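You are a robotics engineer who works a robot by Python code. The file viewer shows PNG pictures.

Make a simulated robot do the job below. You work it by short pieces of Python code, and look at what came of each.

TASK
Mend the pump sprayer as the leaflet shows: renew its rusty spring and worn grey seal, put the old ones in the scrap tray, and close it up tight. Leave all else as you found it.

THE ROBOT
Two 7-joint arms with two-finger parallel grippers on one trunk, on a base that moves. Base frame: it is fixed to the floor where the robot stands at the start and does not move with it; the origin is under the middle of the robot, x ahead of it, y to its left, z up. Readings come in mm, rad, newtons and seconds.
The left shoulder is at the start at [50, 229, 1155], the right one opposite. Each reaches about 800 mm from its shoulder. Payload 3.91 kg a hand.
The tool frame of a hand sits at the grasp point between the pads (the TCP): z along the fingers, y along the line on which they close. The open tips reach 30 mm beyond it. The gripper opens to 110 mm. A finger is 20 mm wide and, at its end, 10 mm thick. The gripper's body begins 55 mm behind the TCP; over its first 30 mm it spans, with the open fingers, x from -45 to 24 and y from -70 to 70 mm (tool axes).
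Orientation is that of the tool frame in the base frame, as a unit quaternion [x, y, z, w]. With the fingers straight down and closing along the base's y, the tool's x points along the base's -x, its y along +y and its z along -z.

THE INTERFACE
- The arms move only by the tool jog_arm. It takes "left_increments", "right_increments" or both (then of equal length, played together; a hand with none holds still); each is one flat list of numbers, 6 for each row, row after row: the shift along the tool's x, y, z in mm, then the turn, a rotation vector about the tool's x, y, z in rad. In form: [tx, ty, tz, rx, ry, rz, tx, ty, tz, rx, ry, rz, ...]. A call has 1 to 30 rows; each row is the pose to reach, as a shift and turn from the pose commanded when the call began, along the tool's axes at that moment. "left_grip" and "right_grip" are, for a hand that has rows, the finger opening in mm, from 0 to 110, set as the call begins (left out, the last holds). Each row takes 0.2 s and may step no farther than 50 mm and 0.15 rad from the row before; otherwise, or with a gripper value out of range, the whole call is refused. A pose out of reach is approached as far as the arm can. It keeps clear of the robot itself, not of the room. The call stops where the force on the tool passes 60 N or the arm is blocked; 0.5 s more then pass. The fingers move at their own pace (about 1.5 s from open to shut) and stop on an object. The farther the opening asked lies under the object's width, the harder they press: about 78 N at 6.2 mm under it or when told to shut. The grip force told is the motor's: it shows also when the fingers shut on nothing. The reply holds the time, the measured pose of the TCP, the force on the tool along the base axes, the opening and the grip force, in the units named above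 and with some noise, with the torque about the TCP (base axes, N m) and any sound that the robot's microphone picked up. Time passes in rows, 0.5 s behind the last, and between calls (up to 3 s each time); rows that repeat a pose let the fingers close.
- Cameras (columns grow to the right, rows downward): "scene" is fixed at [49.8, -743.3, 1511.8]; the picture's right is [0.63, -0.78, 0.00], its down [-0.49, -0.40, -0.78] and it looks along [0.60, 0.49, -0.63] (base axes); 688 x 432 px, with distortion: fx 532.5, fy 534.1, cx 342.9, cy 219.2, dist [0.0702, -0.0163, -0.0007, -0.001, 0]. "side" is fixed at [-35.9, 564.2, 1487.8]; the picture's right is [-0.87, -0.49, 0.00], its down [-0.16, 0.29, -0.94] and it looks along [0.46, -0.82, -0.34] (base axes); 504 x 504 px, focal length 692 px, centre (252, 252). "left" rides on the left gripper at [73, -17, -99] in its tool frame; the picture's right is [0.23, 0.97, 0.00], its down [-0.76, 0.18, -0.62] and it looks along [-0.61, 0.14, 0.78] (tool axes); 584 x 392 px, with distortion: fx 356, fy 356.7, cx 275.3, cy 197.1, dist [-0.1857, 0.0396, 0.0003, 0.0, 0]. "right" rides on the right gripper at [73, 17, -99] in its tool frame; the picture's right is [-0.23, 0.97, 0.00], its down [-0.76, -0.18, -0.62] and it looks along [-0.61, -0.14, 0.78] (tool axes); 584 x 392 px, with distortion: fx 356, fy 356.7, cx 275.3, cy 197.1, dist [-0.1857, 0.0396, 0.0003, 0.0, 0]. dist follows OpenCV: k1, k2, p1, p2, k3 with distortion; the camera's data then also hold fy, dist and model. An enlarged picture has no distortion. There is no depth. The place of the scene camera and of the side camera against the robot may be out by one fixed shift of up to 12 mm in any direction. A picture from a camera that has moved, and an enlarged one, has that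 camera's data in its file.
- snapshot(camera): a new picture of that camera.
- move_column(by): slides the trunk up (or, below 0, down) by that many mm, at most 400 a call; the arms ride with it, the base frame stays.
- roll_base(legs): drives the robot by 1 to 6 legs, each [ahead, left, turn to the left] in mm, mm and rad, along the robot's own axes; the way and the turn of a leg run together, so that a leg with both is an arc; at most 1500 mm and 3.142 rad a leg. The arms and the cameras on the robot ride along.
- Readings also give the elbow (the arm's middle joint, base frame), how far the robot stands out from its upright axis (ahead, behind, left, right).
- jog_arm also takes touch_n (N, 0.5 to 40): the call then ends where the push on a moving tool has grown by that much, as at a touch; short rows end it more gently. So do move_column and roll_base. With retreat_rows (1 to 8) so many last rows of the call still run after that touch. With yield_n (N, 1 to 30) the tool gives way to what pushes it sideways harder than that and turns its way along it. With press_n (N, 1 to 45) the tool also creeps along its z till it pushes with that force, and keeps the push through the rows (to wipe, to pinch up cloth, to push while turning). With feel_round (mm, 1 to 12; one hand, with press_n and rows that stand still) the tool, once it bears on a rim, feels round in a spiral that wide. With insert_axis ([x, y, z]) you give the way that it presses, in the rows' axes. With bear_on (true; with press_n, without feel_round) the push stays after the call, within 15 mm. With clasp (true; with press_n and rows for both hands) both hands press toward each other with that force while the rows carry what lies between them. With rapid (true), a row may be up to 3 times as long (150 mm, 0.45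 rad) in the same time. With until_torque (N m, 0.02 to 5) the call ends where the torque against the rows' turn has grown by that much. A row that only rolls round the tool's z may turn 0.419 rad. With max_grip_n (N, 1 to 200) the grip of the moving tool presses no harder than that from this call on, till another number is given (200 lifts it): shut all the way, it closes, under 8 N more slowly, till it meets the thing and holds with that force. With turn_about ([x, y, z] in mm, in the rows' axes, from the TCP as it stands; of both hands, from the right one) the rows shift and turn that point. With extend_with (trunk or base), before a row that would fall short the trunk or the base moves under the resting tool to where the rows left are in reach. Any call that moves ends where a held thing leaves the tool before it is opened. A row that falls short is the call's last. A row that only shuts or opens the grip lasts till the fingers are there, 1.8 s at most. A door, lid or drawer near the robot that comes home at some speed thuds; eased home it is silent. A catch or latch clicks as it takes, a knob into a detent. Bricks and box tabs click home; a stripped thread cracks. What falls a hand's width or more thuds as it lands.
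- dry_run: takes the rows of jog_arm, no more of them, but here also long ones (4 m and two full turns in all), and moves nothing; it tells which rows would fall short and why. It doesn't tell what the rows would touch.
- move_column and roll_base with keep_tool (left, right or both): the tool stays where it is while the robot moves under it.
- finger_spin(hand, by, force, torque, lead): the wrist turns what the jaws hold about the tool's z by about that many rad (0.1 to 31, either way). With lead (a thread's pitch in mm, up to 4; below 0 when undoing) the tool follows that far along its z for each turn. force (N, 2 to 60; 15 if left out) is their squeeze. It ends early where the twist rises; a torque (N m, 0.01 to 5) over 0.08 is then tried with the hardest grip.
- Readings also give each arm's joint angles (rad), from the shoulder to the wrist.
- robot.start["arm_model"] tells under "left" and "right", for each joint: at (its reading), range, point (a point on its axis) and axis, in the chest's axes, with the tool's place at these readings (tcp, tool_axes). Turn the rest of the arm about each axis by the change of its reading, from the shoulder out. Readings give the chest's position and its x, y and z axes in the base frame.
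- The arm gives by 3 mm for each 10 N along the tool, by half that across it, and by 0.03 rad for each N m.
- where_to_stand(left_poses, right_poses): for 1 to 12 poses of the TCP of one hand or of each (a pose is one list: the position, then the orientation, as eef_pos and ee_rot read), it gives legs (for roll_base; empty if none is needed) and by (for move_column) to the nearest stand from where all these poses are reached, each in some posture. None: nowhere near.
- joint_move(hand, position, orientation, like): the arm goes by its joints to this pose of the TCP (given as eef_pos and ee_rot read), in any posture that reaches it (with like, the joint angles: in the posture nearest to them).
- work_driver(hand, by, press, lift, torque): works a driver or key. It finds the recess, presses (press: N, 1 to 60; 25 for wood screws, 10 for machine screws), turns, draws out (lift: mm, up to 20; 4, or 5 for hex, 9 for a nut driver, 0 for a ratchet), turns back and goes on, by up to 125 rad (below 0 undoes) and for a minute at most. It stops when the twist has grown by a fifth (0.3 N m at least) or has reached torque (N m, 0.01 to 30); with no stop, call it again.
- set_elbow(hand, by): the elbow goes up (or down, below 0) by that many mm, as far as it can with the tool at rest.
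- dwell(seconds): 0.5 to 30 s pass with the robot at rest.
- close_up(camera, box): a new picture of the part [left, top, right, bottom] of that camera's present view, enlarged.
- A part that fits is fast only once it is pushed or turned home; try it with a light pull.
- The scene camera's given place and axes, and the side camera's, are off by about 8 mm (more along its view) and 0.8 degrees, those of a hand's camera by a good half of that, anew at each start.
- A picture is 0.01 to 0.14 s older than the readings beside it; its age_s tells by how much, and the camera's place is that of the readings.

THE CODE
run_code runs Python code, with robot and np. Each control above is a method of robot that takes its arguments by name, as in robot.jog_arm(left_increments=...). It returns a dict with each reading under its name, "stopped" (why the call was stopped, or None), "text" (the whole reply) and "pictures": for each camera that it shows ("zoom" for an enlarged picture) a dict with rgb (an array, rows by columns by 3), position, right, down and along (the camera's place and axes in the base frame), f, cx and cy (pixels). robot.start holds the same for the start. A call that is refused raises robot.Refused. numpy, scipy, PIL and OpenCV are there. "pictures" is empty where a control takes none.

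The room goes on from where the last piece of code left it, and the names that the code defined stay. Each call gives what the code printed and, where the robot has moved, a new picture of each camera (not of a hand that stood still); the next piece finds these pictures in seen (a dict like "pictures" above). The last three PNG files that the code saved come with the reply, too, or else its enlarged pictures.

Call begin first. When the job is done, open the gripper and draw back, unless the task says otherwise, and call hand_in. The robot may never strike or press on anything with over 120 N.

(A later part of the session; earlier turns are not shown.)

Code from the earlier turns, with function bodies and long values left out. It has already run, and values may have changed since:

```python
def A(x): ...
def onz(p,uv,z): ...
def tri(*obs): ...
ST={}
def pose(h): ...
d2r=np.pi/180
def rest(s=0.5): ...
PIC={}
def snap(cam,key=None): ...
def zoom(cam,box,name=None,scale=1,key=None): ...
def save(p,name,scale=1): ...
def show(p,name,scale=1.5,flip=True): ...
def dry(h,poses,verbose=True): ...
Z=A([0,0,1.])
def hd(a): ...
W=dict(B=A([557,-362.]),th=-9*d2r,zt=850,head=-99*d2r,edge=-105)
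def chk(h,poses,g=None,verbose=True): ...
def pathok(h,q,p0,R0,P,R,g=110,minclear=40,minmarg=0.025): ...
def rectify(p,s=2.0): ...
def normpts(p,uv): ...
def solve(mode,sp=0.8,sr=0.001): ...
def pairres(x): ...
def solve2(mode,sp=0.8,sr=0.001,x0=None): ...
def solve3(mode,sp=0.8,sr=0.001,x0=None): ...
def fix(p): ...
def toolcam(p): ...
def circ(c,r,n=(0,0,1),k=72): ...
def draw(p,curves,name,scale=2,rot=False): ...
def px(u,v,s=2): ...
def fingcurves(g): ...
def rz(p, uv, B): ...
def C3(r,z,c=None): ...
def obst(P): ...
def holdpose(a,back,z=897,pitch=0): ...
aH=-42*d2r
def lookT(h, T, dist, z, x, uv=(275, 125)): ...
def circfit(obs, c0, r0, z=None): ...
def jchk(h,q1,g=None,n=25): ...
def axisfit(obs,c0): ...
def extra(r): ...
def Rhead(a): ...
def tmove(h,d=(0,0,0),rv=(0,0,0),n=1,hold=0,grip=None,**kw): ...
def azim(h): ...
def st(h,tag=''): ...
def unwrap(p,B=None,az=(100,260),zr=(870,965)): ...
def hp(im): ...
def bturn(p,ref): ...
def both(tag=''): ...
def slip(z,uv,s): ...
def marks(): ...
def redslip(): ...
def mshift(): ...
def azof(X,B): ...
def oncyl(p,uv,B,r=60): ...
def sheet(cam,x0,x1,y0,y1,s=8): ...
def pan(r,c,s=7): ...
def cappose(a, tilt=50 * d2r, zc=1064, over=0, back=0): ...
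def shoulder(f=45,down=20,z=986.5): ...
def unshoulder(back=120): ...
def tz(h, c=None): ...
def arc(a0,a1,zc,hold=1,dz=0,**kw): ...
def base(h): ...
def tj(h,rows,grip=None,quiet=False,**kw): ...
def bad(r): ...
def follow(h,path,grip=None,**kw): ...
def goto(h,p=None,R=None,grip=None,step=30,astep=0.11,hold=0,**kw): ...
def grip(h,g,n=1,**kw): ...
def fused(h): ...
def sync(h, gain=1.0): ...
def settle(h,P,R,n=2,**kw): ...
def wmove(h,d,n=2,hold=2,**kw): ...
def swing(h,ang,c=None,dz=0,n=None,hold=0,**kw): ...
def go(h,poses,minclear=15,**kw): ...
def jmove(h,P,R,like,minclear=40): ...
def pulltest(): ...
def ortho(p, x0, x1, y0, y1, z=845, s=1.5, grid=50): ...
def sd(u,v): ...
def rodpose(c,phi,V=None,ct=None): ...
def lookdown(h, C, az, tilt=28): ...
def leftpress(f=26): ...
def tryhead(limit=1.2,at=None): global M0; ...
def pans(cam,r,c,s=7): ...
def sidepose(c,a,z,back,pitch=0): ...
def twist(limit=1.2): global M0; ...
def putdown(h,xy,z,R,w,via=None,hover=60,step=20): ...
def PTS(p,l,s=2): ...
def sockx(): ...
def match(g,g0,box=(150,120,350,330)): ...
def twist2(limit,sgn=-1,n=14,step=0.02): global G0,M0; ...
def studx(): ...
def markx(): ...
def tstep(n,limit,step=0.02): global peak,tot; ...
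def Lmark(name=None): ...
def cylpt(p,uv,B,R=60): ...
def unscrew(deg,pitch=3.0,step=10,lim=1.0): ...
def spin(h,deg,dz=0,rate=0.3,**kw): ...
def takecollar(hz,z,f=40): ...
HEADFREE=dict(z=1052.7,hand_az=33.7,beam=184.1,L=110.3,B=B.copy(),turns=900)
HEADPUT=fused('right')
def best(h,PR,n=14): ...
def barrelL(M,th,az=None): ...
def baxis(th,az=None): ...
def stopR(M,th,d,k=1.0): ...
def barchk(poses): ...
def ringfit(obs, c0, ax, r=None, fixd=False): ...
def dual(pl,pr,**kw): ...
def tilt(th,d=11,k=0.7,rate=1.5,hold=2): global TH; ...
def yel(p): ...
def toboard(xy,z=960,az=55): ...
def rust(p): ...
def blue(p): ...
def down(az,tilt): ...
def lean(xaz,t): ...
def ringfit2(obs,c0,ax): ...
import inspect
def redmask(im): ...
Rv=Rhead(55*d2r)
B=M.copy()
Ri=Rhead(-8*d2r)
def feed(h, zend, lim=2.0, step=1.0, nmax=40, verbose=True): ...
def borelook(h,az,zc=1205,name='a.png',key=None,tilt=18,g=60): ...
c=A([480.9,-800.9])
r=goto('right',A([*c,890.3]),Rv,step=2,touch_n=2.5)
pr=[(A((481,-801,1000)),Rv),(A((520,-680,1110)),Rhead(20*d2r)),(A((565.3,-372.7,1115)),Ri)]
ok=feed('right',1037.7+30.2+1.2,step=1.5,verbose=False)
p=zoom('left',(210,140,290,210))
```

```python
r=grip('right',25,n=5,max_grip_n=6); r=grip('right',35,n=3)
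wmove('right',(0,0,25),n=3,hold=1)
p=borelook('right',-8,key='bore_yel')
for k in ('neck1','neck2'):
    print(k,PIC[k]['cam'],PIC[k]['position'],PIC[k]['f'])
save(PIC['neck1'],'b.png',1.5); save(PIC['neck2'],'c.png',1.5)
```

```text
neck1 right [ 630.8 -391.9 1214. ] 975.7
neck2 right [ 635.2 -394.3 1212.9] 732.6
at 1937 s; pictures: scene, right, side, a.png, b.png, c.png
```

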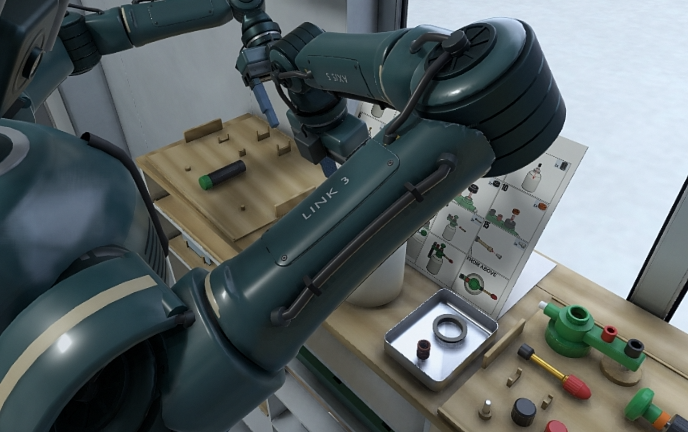

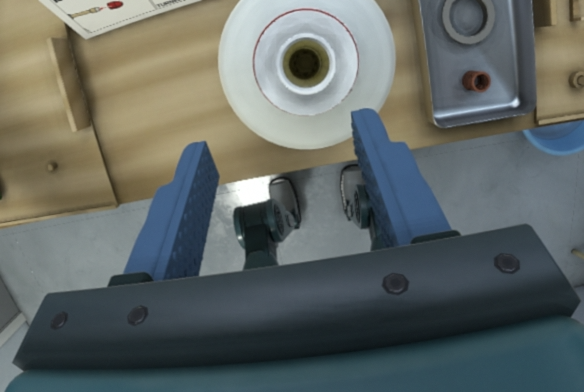

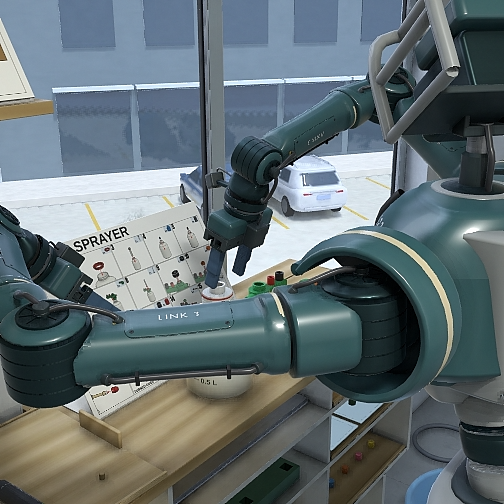

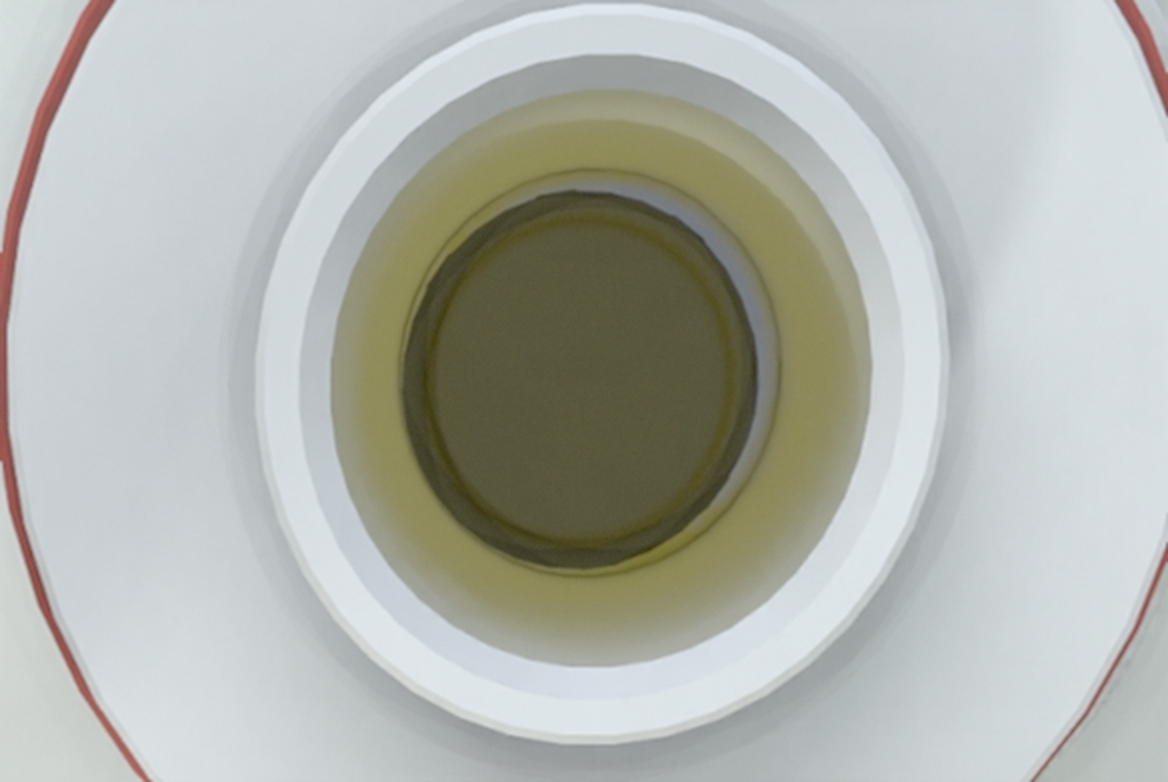

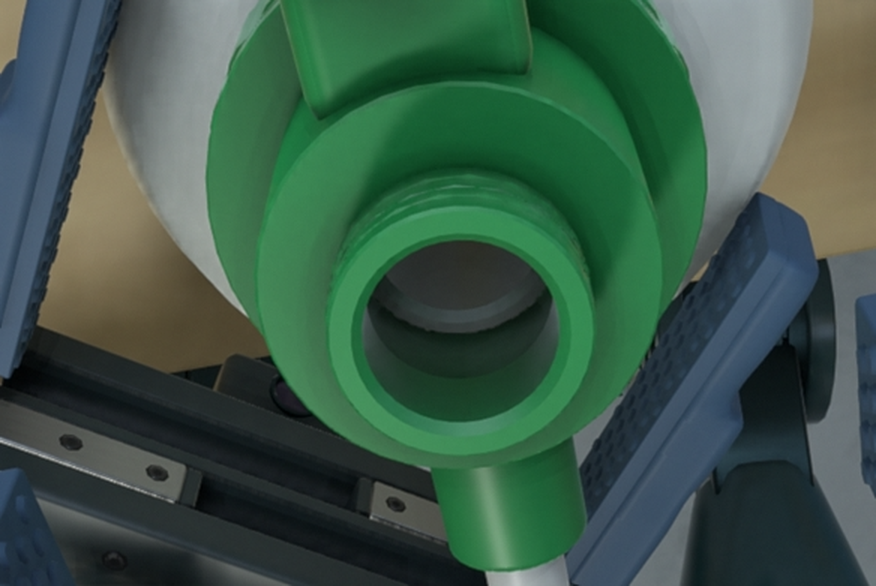

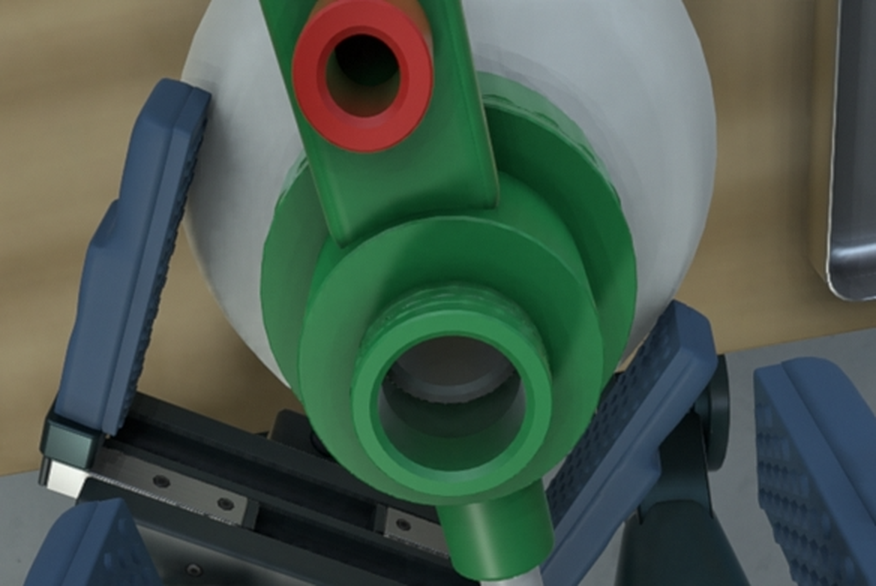

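```python
print(HEADPUT,HEADFREE,aH/d2r)
Rh=HEADPUT[1]; Rh=Rhead(112.3*d2r)
pr=[(A((530,-440,1130)),Rhead(0)),(A((600,-620,1080)),Rhead(60*d2r)),(A((659.3,-686.5,990)),Rh)]
chk('right',pr,82); dry('right',pr)
hp=holdpose(aH,110,z=1040)
pl=[(A((640,-90,1060)),lean(45,10)),(A((620,-90,1050)),down(5,25)),(A((560,-230,1090)),down(-25,55)),hp]
chk('left',pl,110); dry('left',pl); print(hp[0])
```

```text
(array([ 659.33, -686.46,  884.13]), array([[-0.38,  0.93,  0.  ],
       [ 0.93,  0.38,  0.  ],
       [ 0.  ,  0.  , -1.  ]])) {'z': 1052.7, 'hand_az': 33.7, 'beam': 184.1, 'L': 110.3, 'B': array([ 567.9, -372.7]), 'turns': 900} -42.0
  chk [ 530. -440. 1130.] clear 34 fing/neck ikerr 0 [ 2.13  0.5  -1.86  1.68 -1.09  1.52  0.95]
  chk [ 600. -620. 1080.] clear 58 fing/neck ikerr 0 [ 1.93  0.73 -1.86  1.36 -1.3   1.58 -0.6 ]
  chk [ 659. -686.  990.] clear 39 body/leaf ikerr 0 [ 1.68  0.6  -1.84  0.9  -1.37  1.47 -1.83]
dry: every row is in reach
  chk [ 640.  -90. 1060.] clear 98 fing/leaf ikerr 0 [ 1.69  0.84 -1.55  1.47  1.81 -1.69 -1.55]
  chk [ 620.  -90. 1050.] clear 104 fing/leaf ikerr 0 [ 1.73  1.02 -1.63  2.03  1.26 -1.47 -1.88]
  chk [ 560. -230. 1090.] clear 55 fing/neck ikerr 0 [ 1.69  0.87 -1.63  2.41  0.71 -1.28 -1.73]
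  chk [ 484. -298. 1040.] clear 42 fing/neck ikerr 14 [ 1.74  0.46 -2.43  2.46 -0.59 -1.54 -0.98]
dry: left hand would fall short: row 7 (row 7: joint 4 at its end (1 is at the shoulder); short by 77.0 mm and 0.524 rad; another posture of the arm reaches the last pose; with extend_with the robot looks for a place from which the rows are in reach)
[ 484.25 -298.5  1040.  ]
at 1937 s; pictures: scene, side
```

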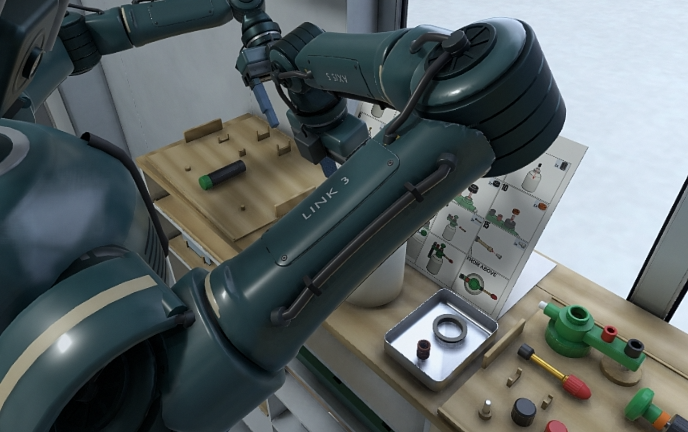

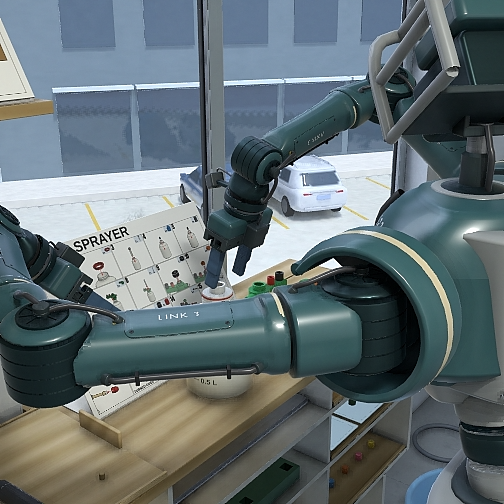

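```python
go('right',pr,step=25,grip=84)
print(ST['chest position'])
pl=[(A((640,-90,1060)),lean(45,10)),(A((620,-90,1050)),down(5,25)),(A((560,-230,1090)),down(-25,50)),holdpose(aH,95,z=1000,pitch=28*d2r),holdpose(aH,78,z=992,pitch=12*d2r),holdpose(aH,70,z=987.5)]
chk('left',pl,110); dry('left',pl)
```

```text
[106.4, -273.9, 1183.7]
  chk [ 640.  -90. 1060.] clear 99 fing/leaf ikerr 0 [ 1.69  0.85 -1.55  1.48  1.81 -1.69 -1.55]
  chk [ 620.  -90. 1050.] clear 104 fing/leaf ikerr 0 [ 1.73  1.02 -1.63  2.03  1.26 -1.47 -1.88]
  chk [ 560. -230. 1090.] clear 55 fing/neck ikerr 0 [ 1.72  0.86 -1.61  2.37  0.84 -1.3  -1.78]
  chk [ 504. -316. 1045.] clear 31 fing/neck ikerr 0 [ 1.51  0.67 -1.73  2.44  0.3  -1.21 -1.67]
  chk [ 509. -321. 1008.] clear 20 fing/bottle ikerr 0 [ 1.24  0.68 -1.84  2.37 -0.35 -1.15 -1.52]
  chk [ 514. -325.  988.] clear 8 fing/bottle ikerr 0 [ 1.08  0.67 -1.87  2.23 -0.78 -1.12 -1.35]
dry: every row is in reach
at 1942 s; pictures: scene, right, side
```

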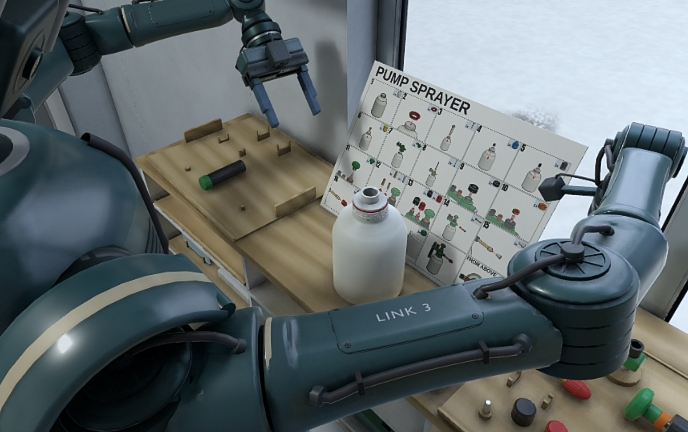

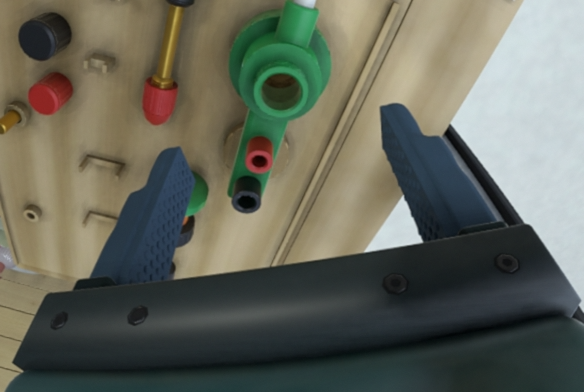

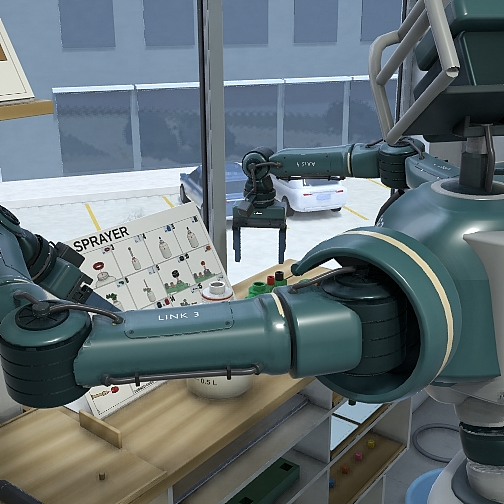

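```python
go('left',pl[:4],step=22,grip=110,minclear=15)
go('left',pl[4:],step=10,minclear=5); sync('left'); goto('left',*pl[-1]); rest(); st('left')
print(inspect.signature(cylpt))
p=zoom('side',(182,365,222,405),'a.png',1.5,key='Lm4')
save(PIC['Lm3'],'b.png',1.5)
p=zoom('right',(200,0,360,215),'c.png',2,key='hd1')
```

```text
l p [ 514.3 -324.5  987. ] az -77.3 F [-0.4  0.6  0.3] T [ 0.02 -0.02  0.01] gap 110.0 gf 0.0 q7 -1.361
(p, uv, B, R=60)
at 1954 s; pictures: scene, left, side, a.png, b.png, c.png
```

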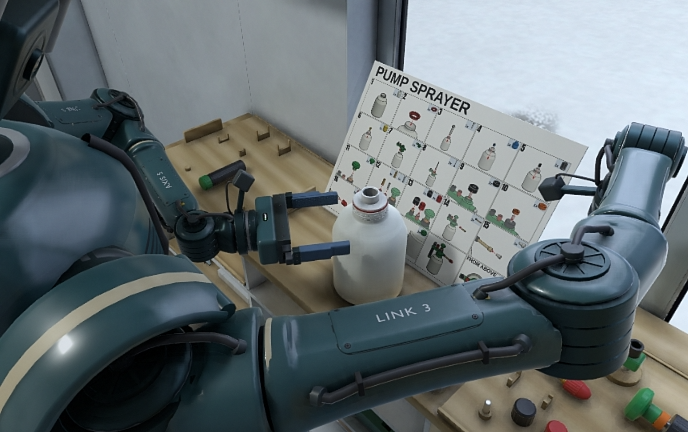

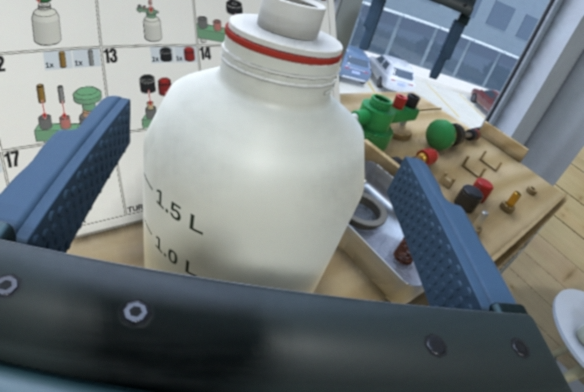

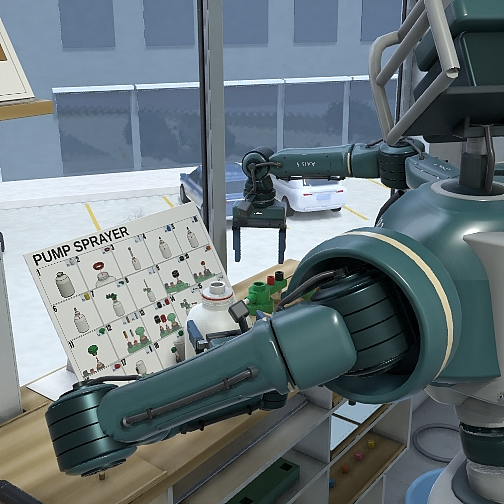

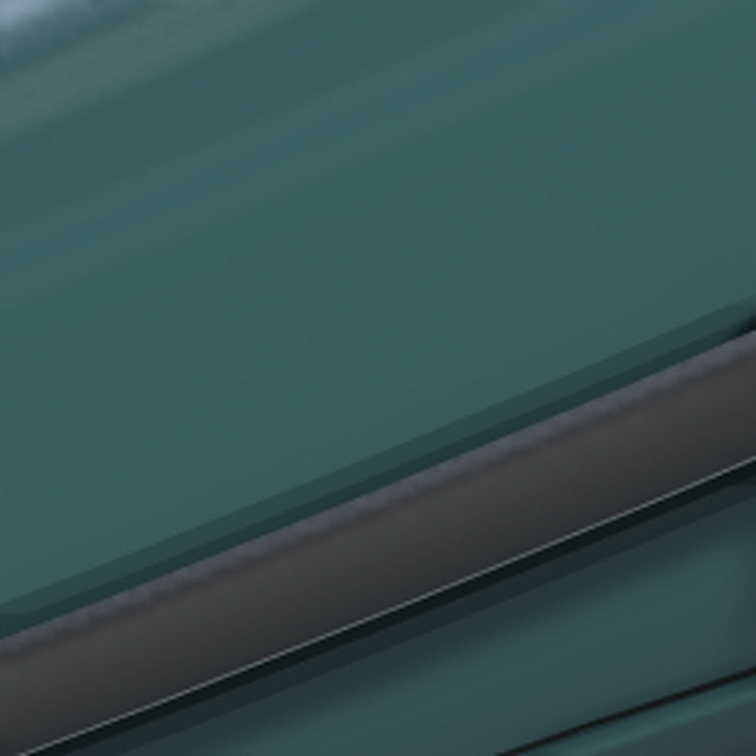

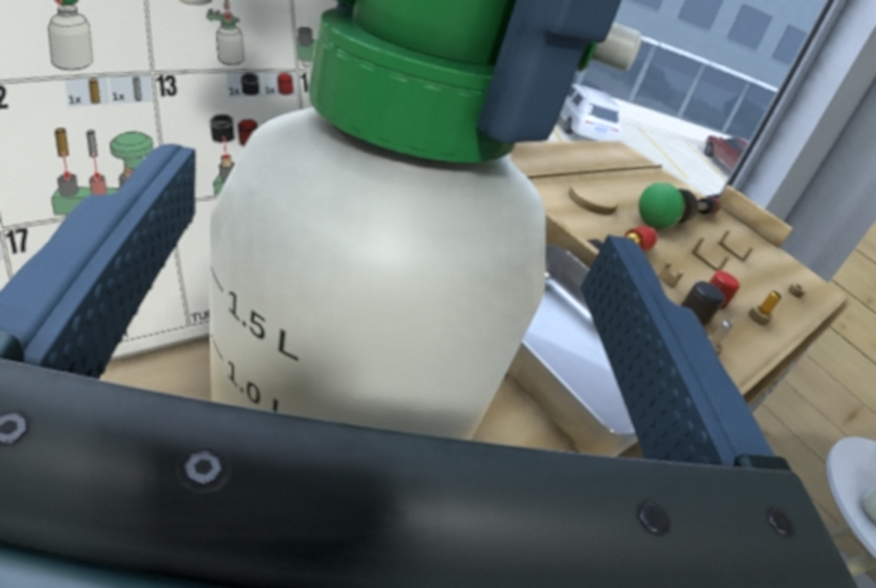

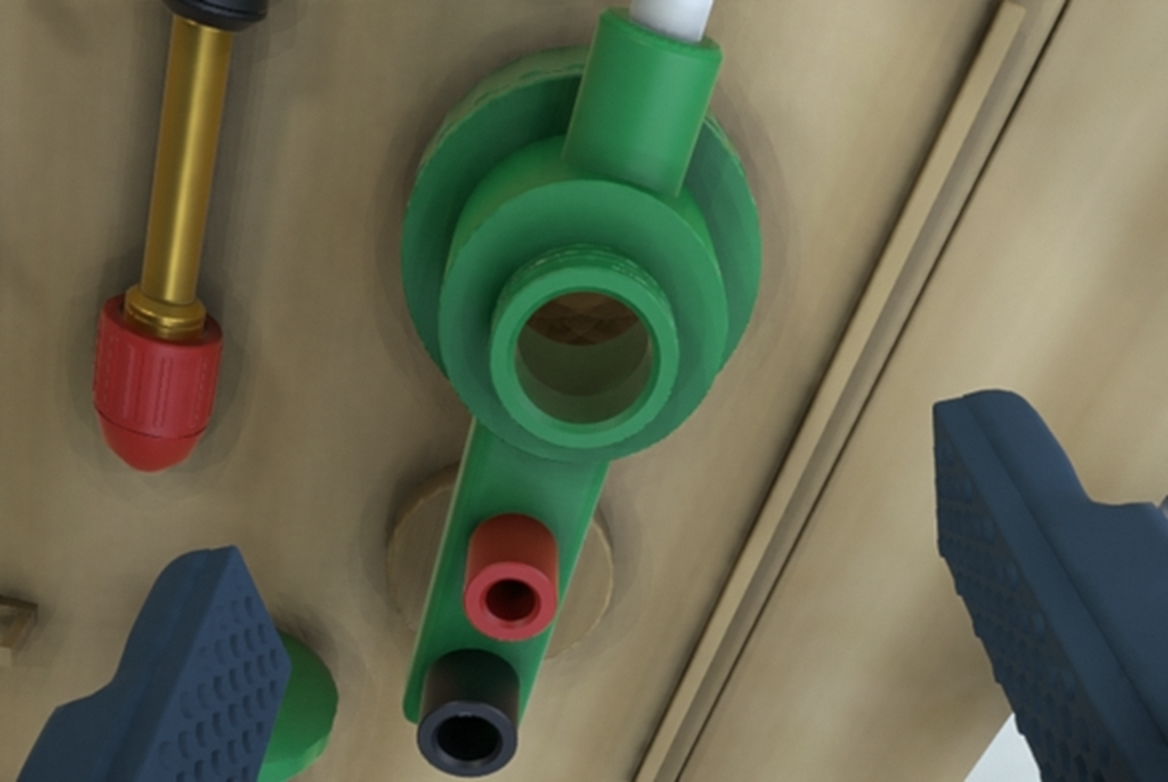

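```python
p=zoom('left',(140,170,240,260),'a.png',1,key='Lm4')
print(cylpt(fix(PIC['Lm3']),px(279,350,1.5),A([567.9,-372.7])))
pl_=snap('left','Lm4f'); print(cylpt(fix(pl_),(190,229),B))
q=fix(PIC['hd1'])
zt=845+62
print(circfit([(q,px(*t)) for t in [(515,357),(535,309),(584,289),(633,309),(653,357),(633,404),(584,424),(535,404)]],[659,-686,zt],11,z=zt-1.2)[0])
print(circfit([(q,px(*t)) for t in [(402,260),(415,180),(460,115),(530,80),(735,160),(761,250),(745,320)]],[659,-686,zt],33,z=845+23)[0])
print(onz(q,px(466,738),zt+4),onz(q,px(511,600),zt+4))
shoulder(f=30,down=14)
p=snap('left','Lm5f'); print(cylpt(fix(p),(190,229),B))
```

```text
(np.float64(109.437718725634), np.float64(943.4623399040842))
(np.float64(112.3447700509114), np.float64(947.572441511974))
[ 660.   -687.77   11.26]
[ 659.43 -686.45   33.07]
[ 649.92 -766.67  911.  ] [ 654.33 -732.61  911.  ]
 l p [ 549.2 -357.6  986. ] az 129.6 F [ 0.   2.  14.2] T [-0.24 -0.16 -0.02] gap 105.4 gf 29.5 q7 -1.304
(np.float64(116.98384946245606), np.float64(996.493367551725))
at 1965 s; pictures: scene, left, side, a.png
```

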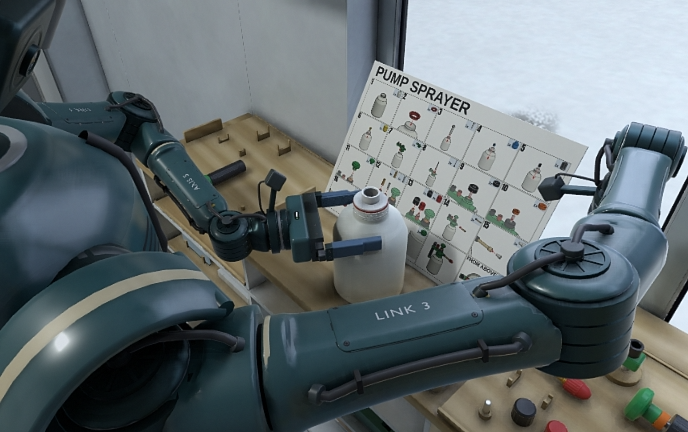

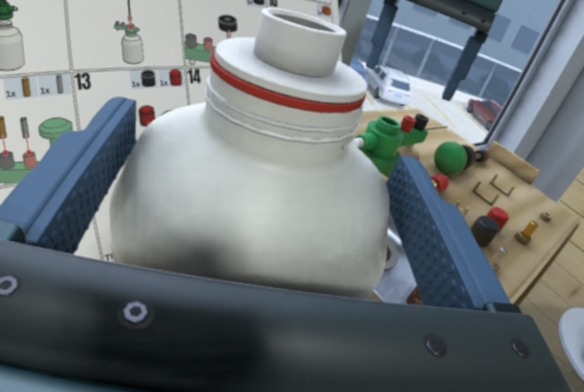

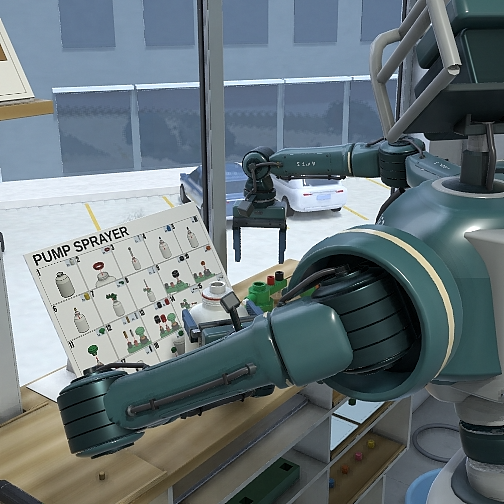

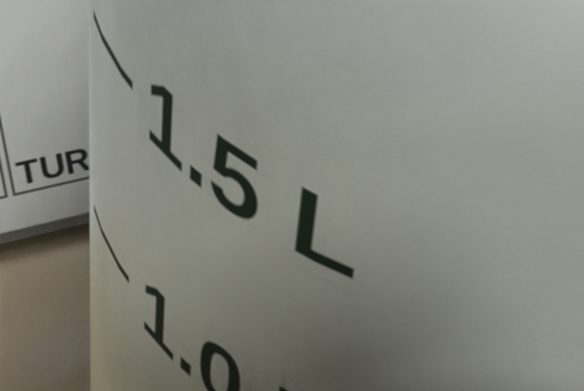

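```python
c=A([659.5,-686.7])
settle('right',A([*c,945]),Rh,grip=82,step=15)
r=goto('right',A([*c,884.3]),Rh,step=5,touch_n=3); rest(); st('right')
if not r['stopped']:
    grip('right',0,n=6,max_grip_n=12); grip('right',1,n=3,max_grip_n=40); rest(); st('right')
    wmove('right',(0,0,60),n=8,hold=2); rest(); st('right')
p=zoom('right',(150,60,410,290),'a.png',2,key='hd2')
save(PIC['headheld'],'b.png',1.5)
zoom('left',(345,90,445,180),'c.png',1.5)
```

```text
r p [ 659.3 -685.3  884.5] az 112.4 F [-0.1 -0.1 -0.5] T [0.02 0.04 0.01] gap 82.3 gf 0.0 q7 -1.871
 r p [ 659.3 -685.7  884.7] az 112.6 F [ 1.5 -0.5  2.4] T [-0.08 -0.01  0.02] gap 64.8 gf 36.5 q7 -1.871
 r p [ 659.  -686.3  944.1] az 112.4 F [ 0.5  0.8 -0.6] T [ 0.03 -0.03 -0.02] gap 64.8 gf 36.6 q7 -1.836
at 1980 s; pictures: scene, right, side, a.png, b.png, c.png
```

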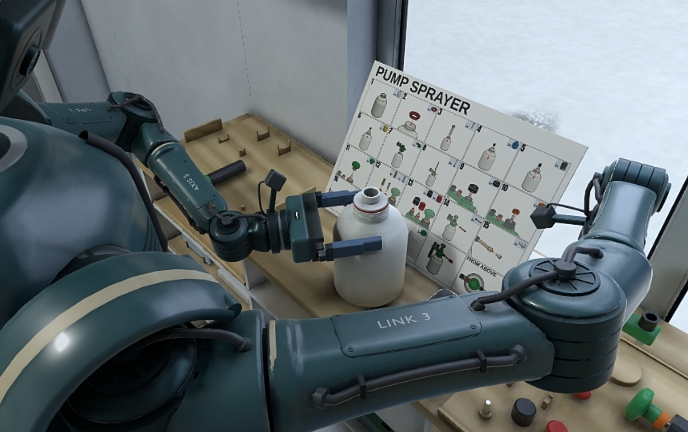

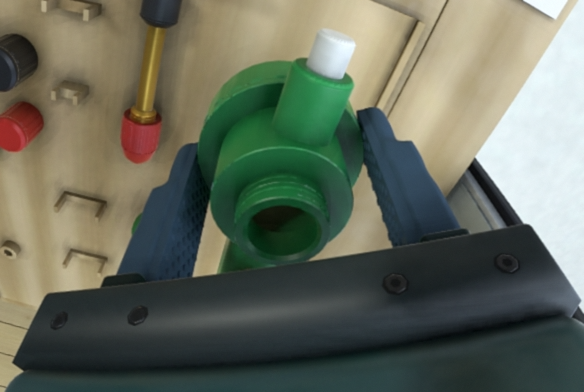

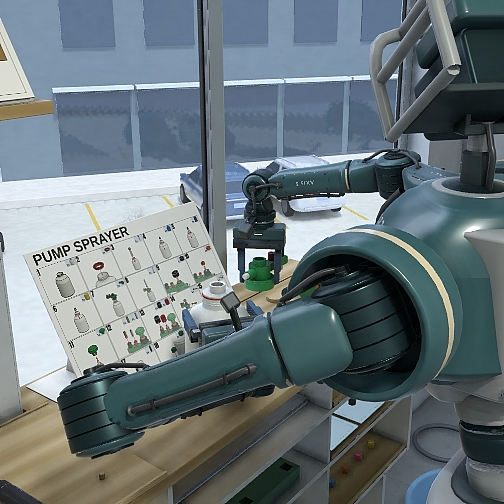

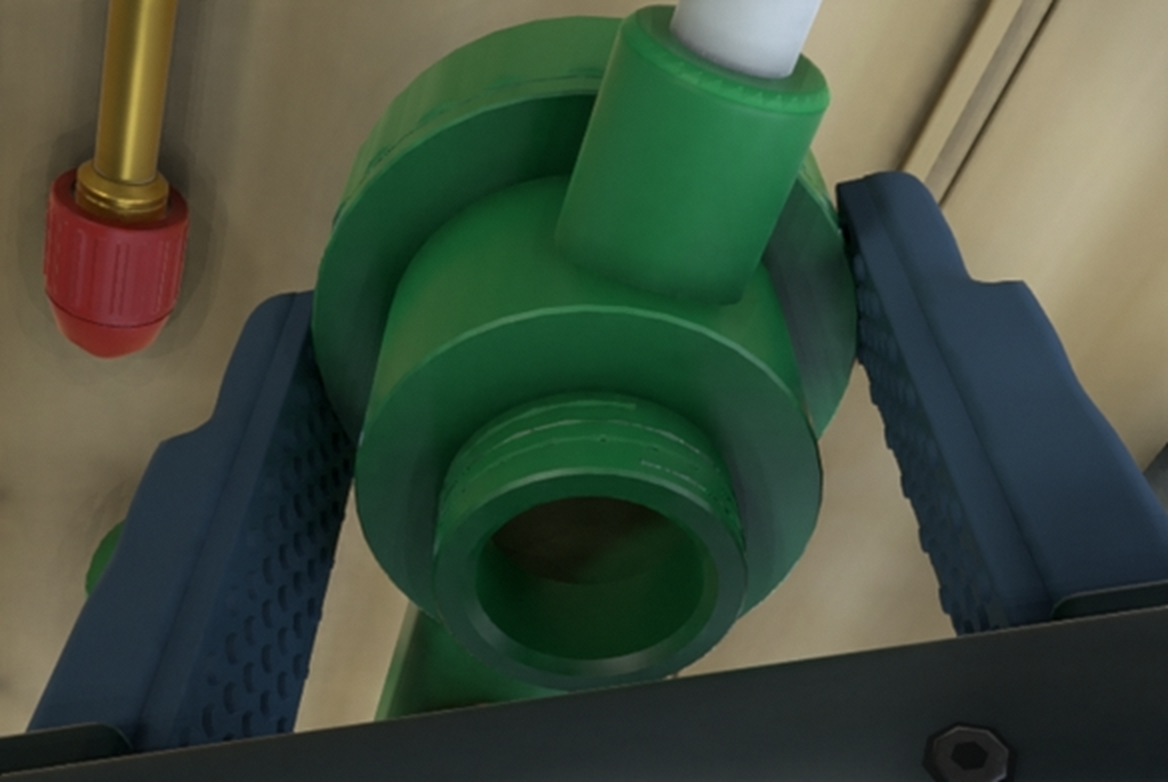

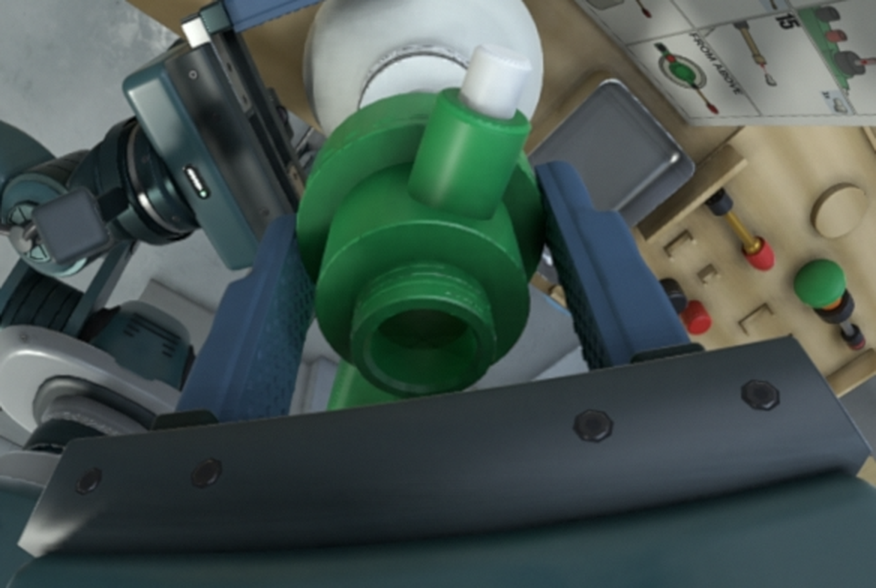

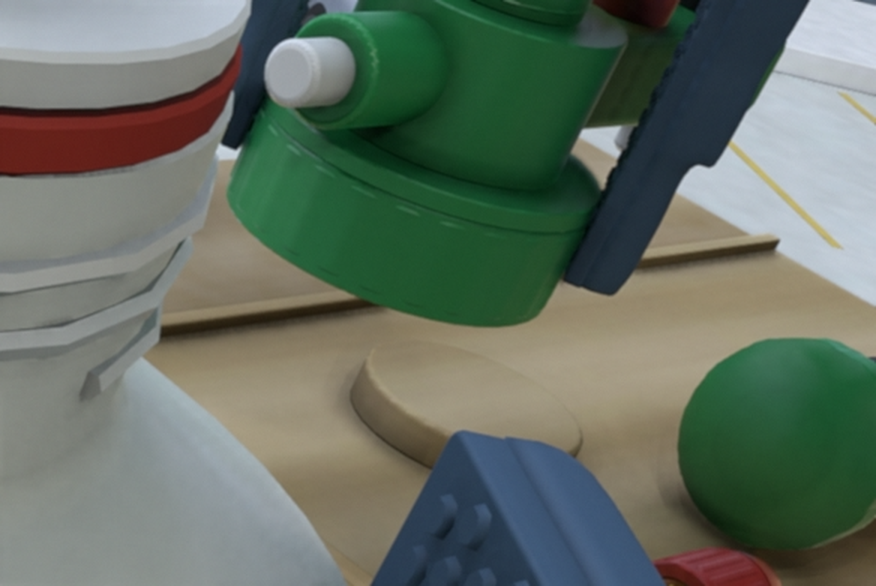

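```python
t=toolcam(PIC['hd2'])
print('collar',circfit([(t,px(*u)) for u in [(313,330),(330,240),(380,170),(450,122),(520,100),(585,95),(815,195),(848,260),(858,330),(845,385)]],[0,0,16],33,z=16.5))
print('neck',circfit([(t,px(*u)) for u in [(476,577),(510,518),(590,497),(670,520),(704,577),(670,637),(590,660),(510,637)]],[0,0,-22],11,z=-21.4))
zoom('left',(195,0,385,130),'a.png',2,key='nk_l')
zoom('side',(195,270,240,315),'b.png',1.5,key='nk_s')
zoom('scene',(345,178,395,228),'c.png',1.5,key='nk_c')
```

```text
collar (array([-0.64, -0.36, 33.42]), array([-0.07,  0.1 ,  0.12,  0.09, -0.11, -0.32,  0.22,  0.07,  0.11, -0.22]))
neck (array([-2.48, -0.41, 11.37]), array([-0.07,  0.17, -0.07, -0.04, -0.02,  0.08, -0.02, -0.04]))
at 1980 s; pictures: a.png, b.png, c.png
```

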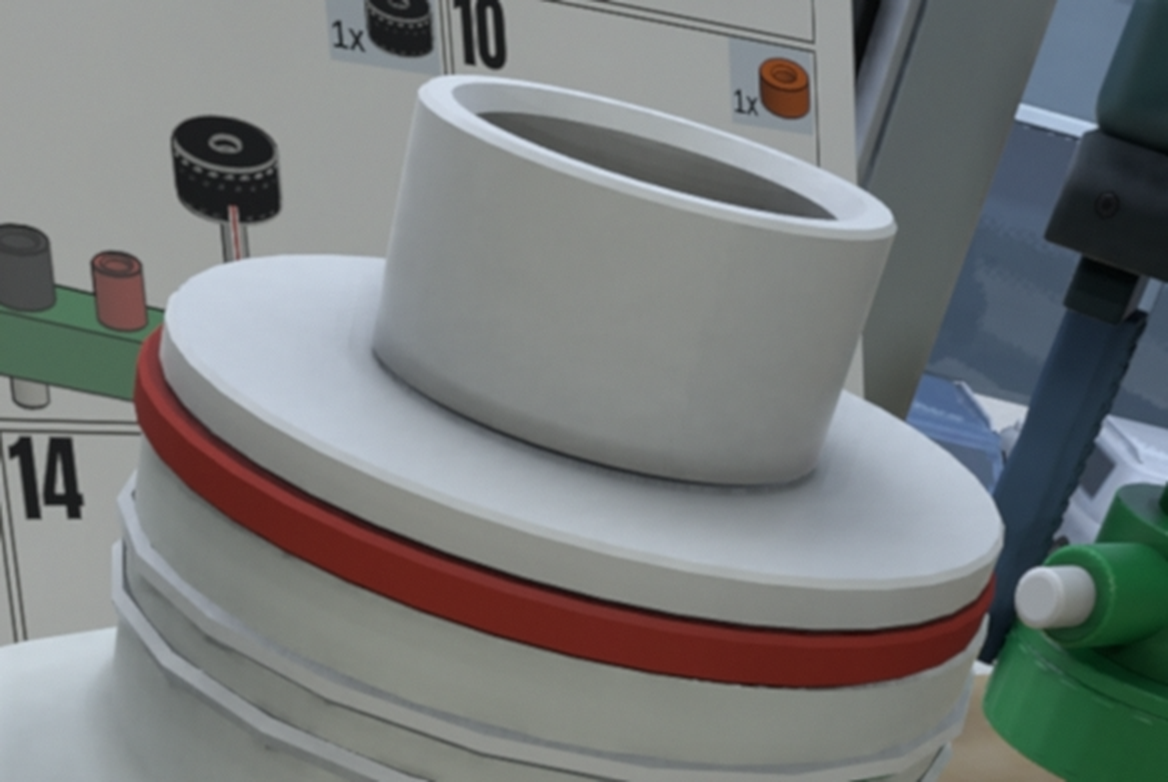

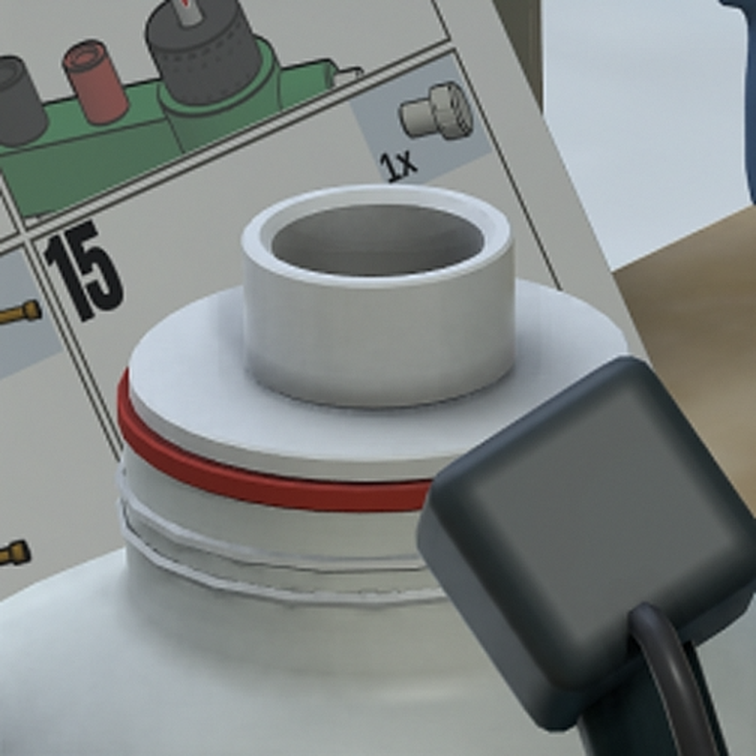

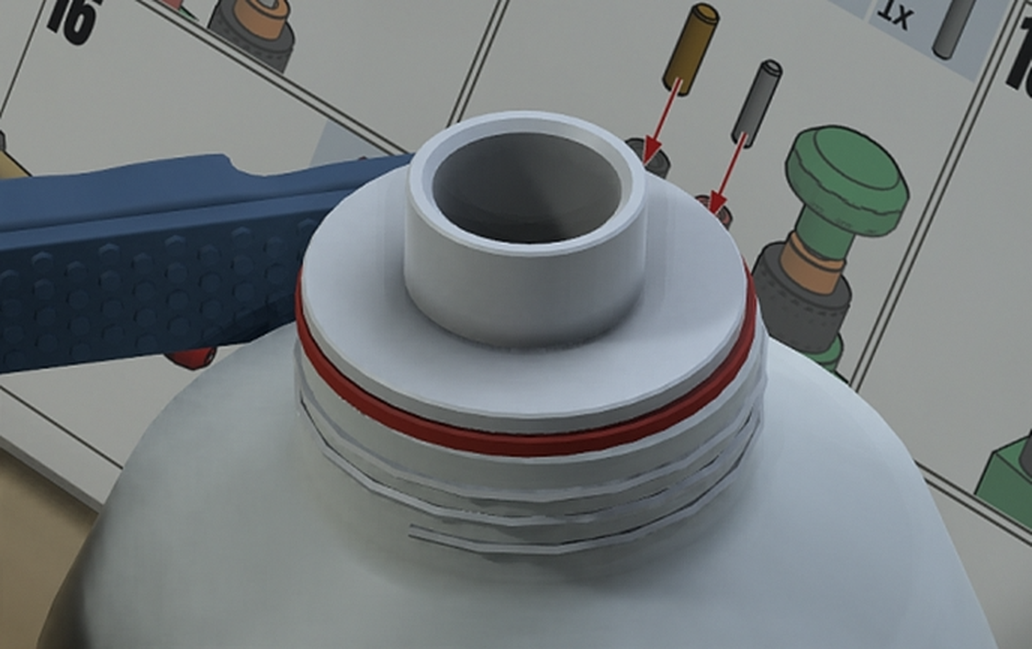

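```python
qs=fix(PIC['nk_s']); qc=fix(PIC['nk_c'])
print(tri((qs,px(378,234,1.5)),(qc,px(527,181,1.5))), onz(fix(PIC['bl_s1']),px(389,551,1.5),1037.7), onz(qs,px(378,234,1.5),1037.7))
Rh0=Rhead(36*d2r)
pr=[(A((655,-686,1040)),Rh),(A((600,-600,1125)),Rhead(75*d2r)),(A((*B,1125)),Rh0)]
chk('right',pr); dry('right',pr)
print(pose('left')[0],pose('left')[0]+pose('left')[1]@A([73,-17,-99]))
```

```text
(array([ 567.65, -373.94, 1038.02]), [0.2, 0.2]) [ 567.12 -373.55 1037.7 ] [ 567.81 -374.37 1037.7 ]
  chk [ 655. -686. 1040.] clear 30 body/leaf ikerr 0 [ 1.75  0.62 -1.8   0.92 -1.38  1.56 -1.82]
  chk [ 600. -600. 1125.] clear 59 fing/leaf ikerr 0 [ 1.96  0.68 -1.78  1.33 -1.29  1.68 -0.83]
  chk [ 566. -372. 1125.] clear 57 fing/neck ikerr 0 [ 2.01  0.27 -1.77  1.45 -1.14  1.55  0.36]
dry: every row is in reach
[ 549.1 -357.9  986. ] [ 485.61 -277.74 1056.44]
at 1980 s; pictures: scene, side
```

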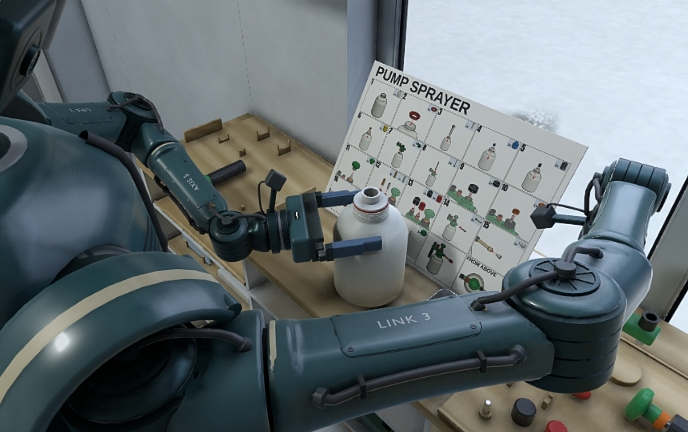

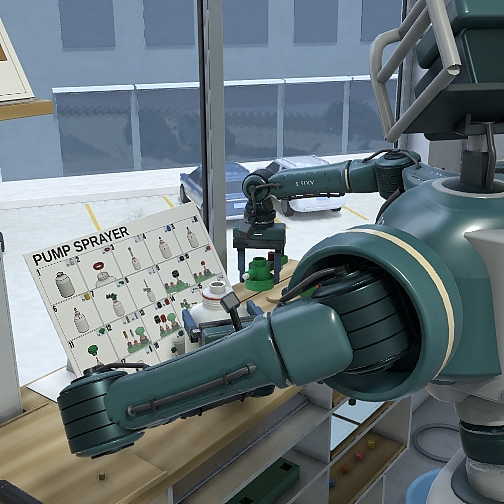

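```python
B=A([566.3,-372.8]); W['B']=B
HC=A([-0.3,-0.35,0])
pr[-1]=(A((*B,1125))-Rh0@HC,Rh0)
go('right',pr,step=20,astep=0.09)
Ph=A((*B,1082))-Rh0@HC
settle('right',Ph,Rh0,step=8); rest(); both()
r=goto('right',Ph-Z*14,Rh0,step=3,touch_n=3); rest(); st('right')
zoom('left',(175,0,405,150),'a.png',2,key='hn_l')
zoom('side',(185,245,255,315),'b.png',2,key='hn_s')
```

```text
r p [ 566.8 -372.3 1081.9] az 35.7 F [-0.6 -0.6 -1.1] T [ 0.   -0.04  0.01] gap 64.8 gf 36.4 q7 0.37
      left F [-0.2  0.6 13.4] T [-0.32 -0.25  0.04] 105.4 29.7 [ 549.1 -358.1  986. ]
 r p [ 566.4 -372.8 1067.9] az 35.7 F [-0.8  0.1 -1.4] T [-0.02 -0.01  0.  ] gap 64.8 gf 36.5 q7 0.374
at 1993 s; pictures: scene, right, side, a.png, b.png
```

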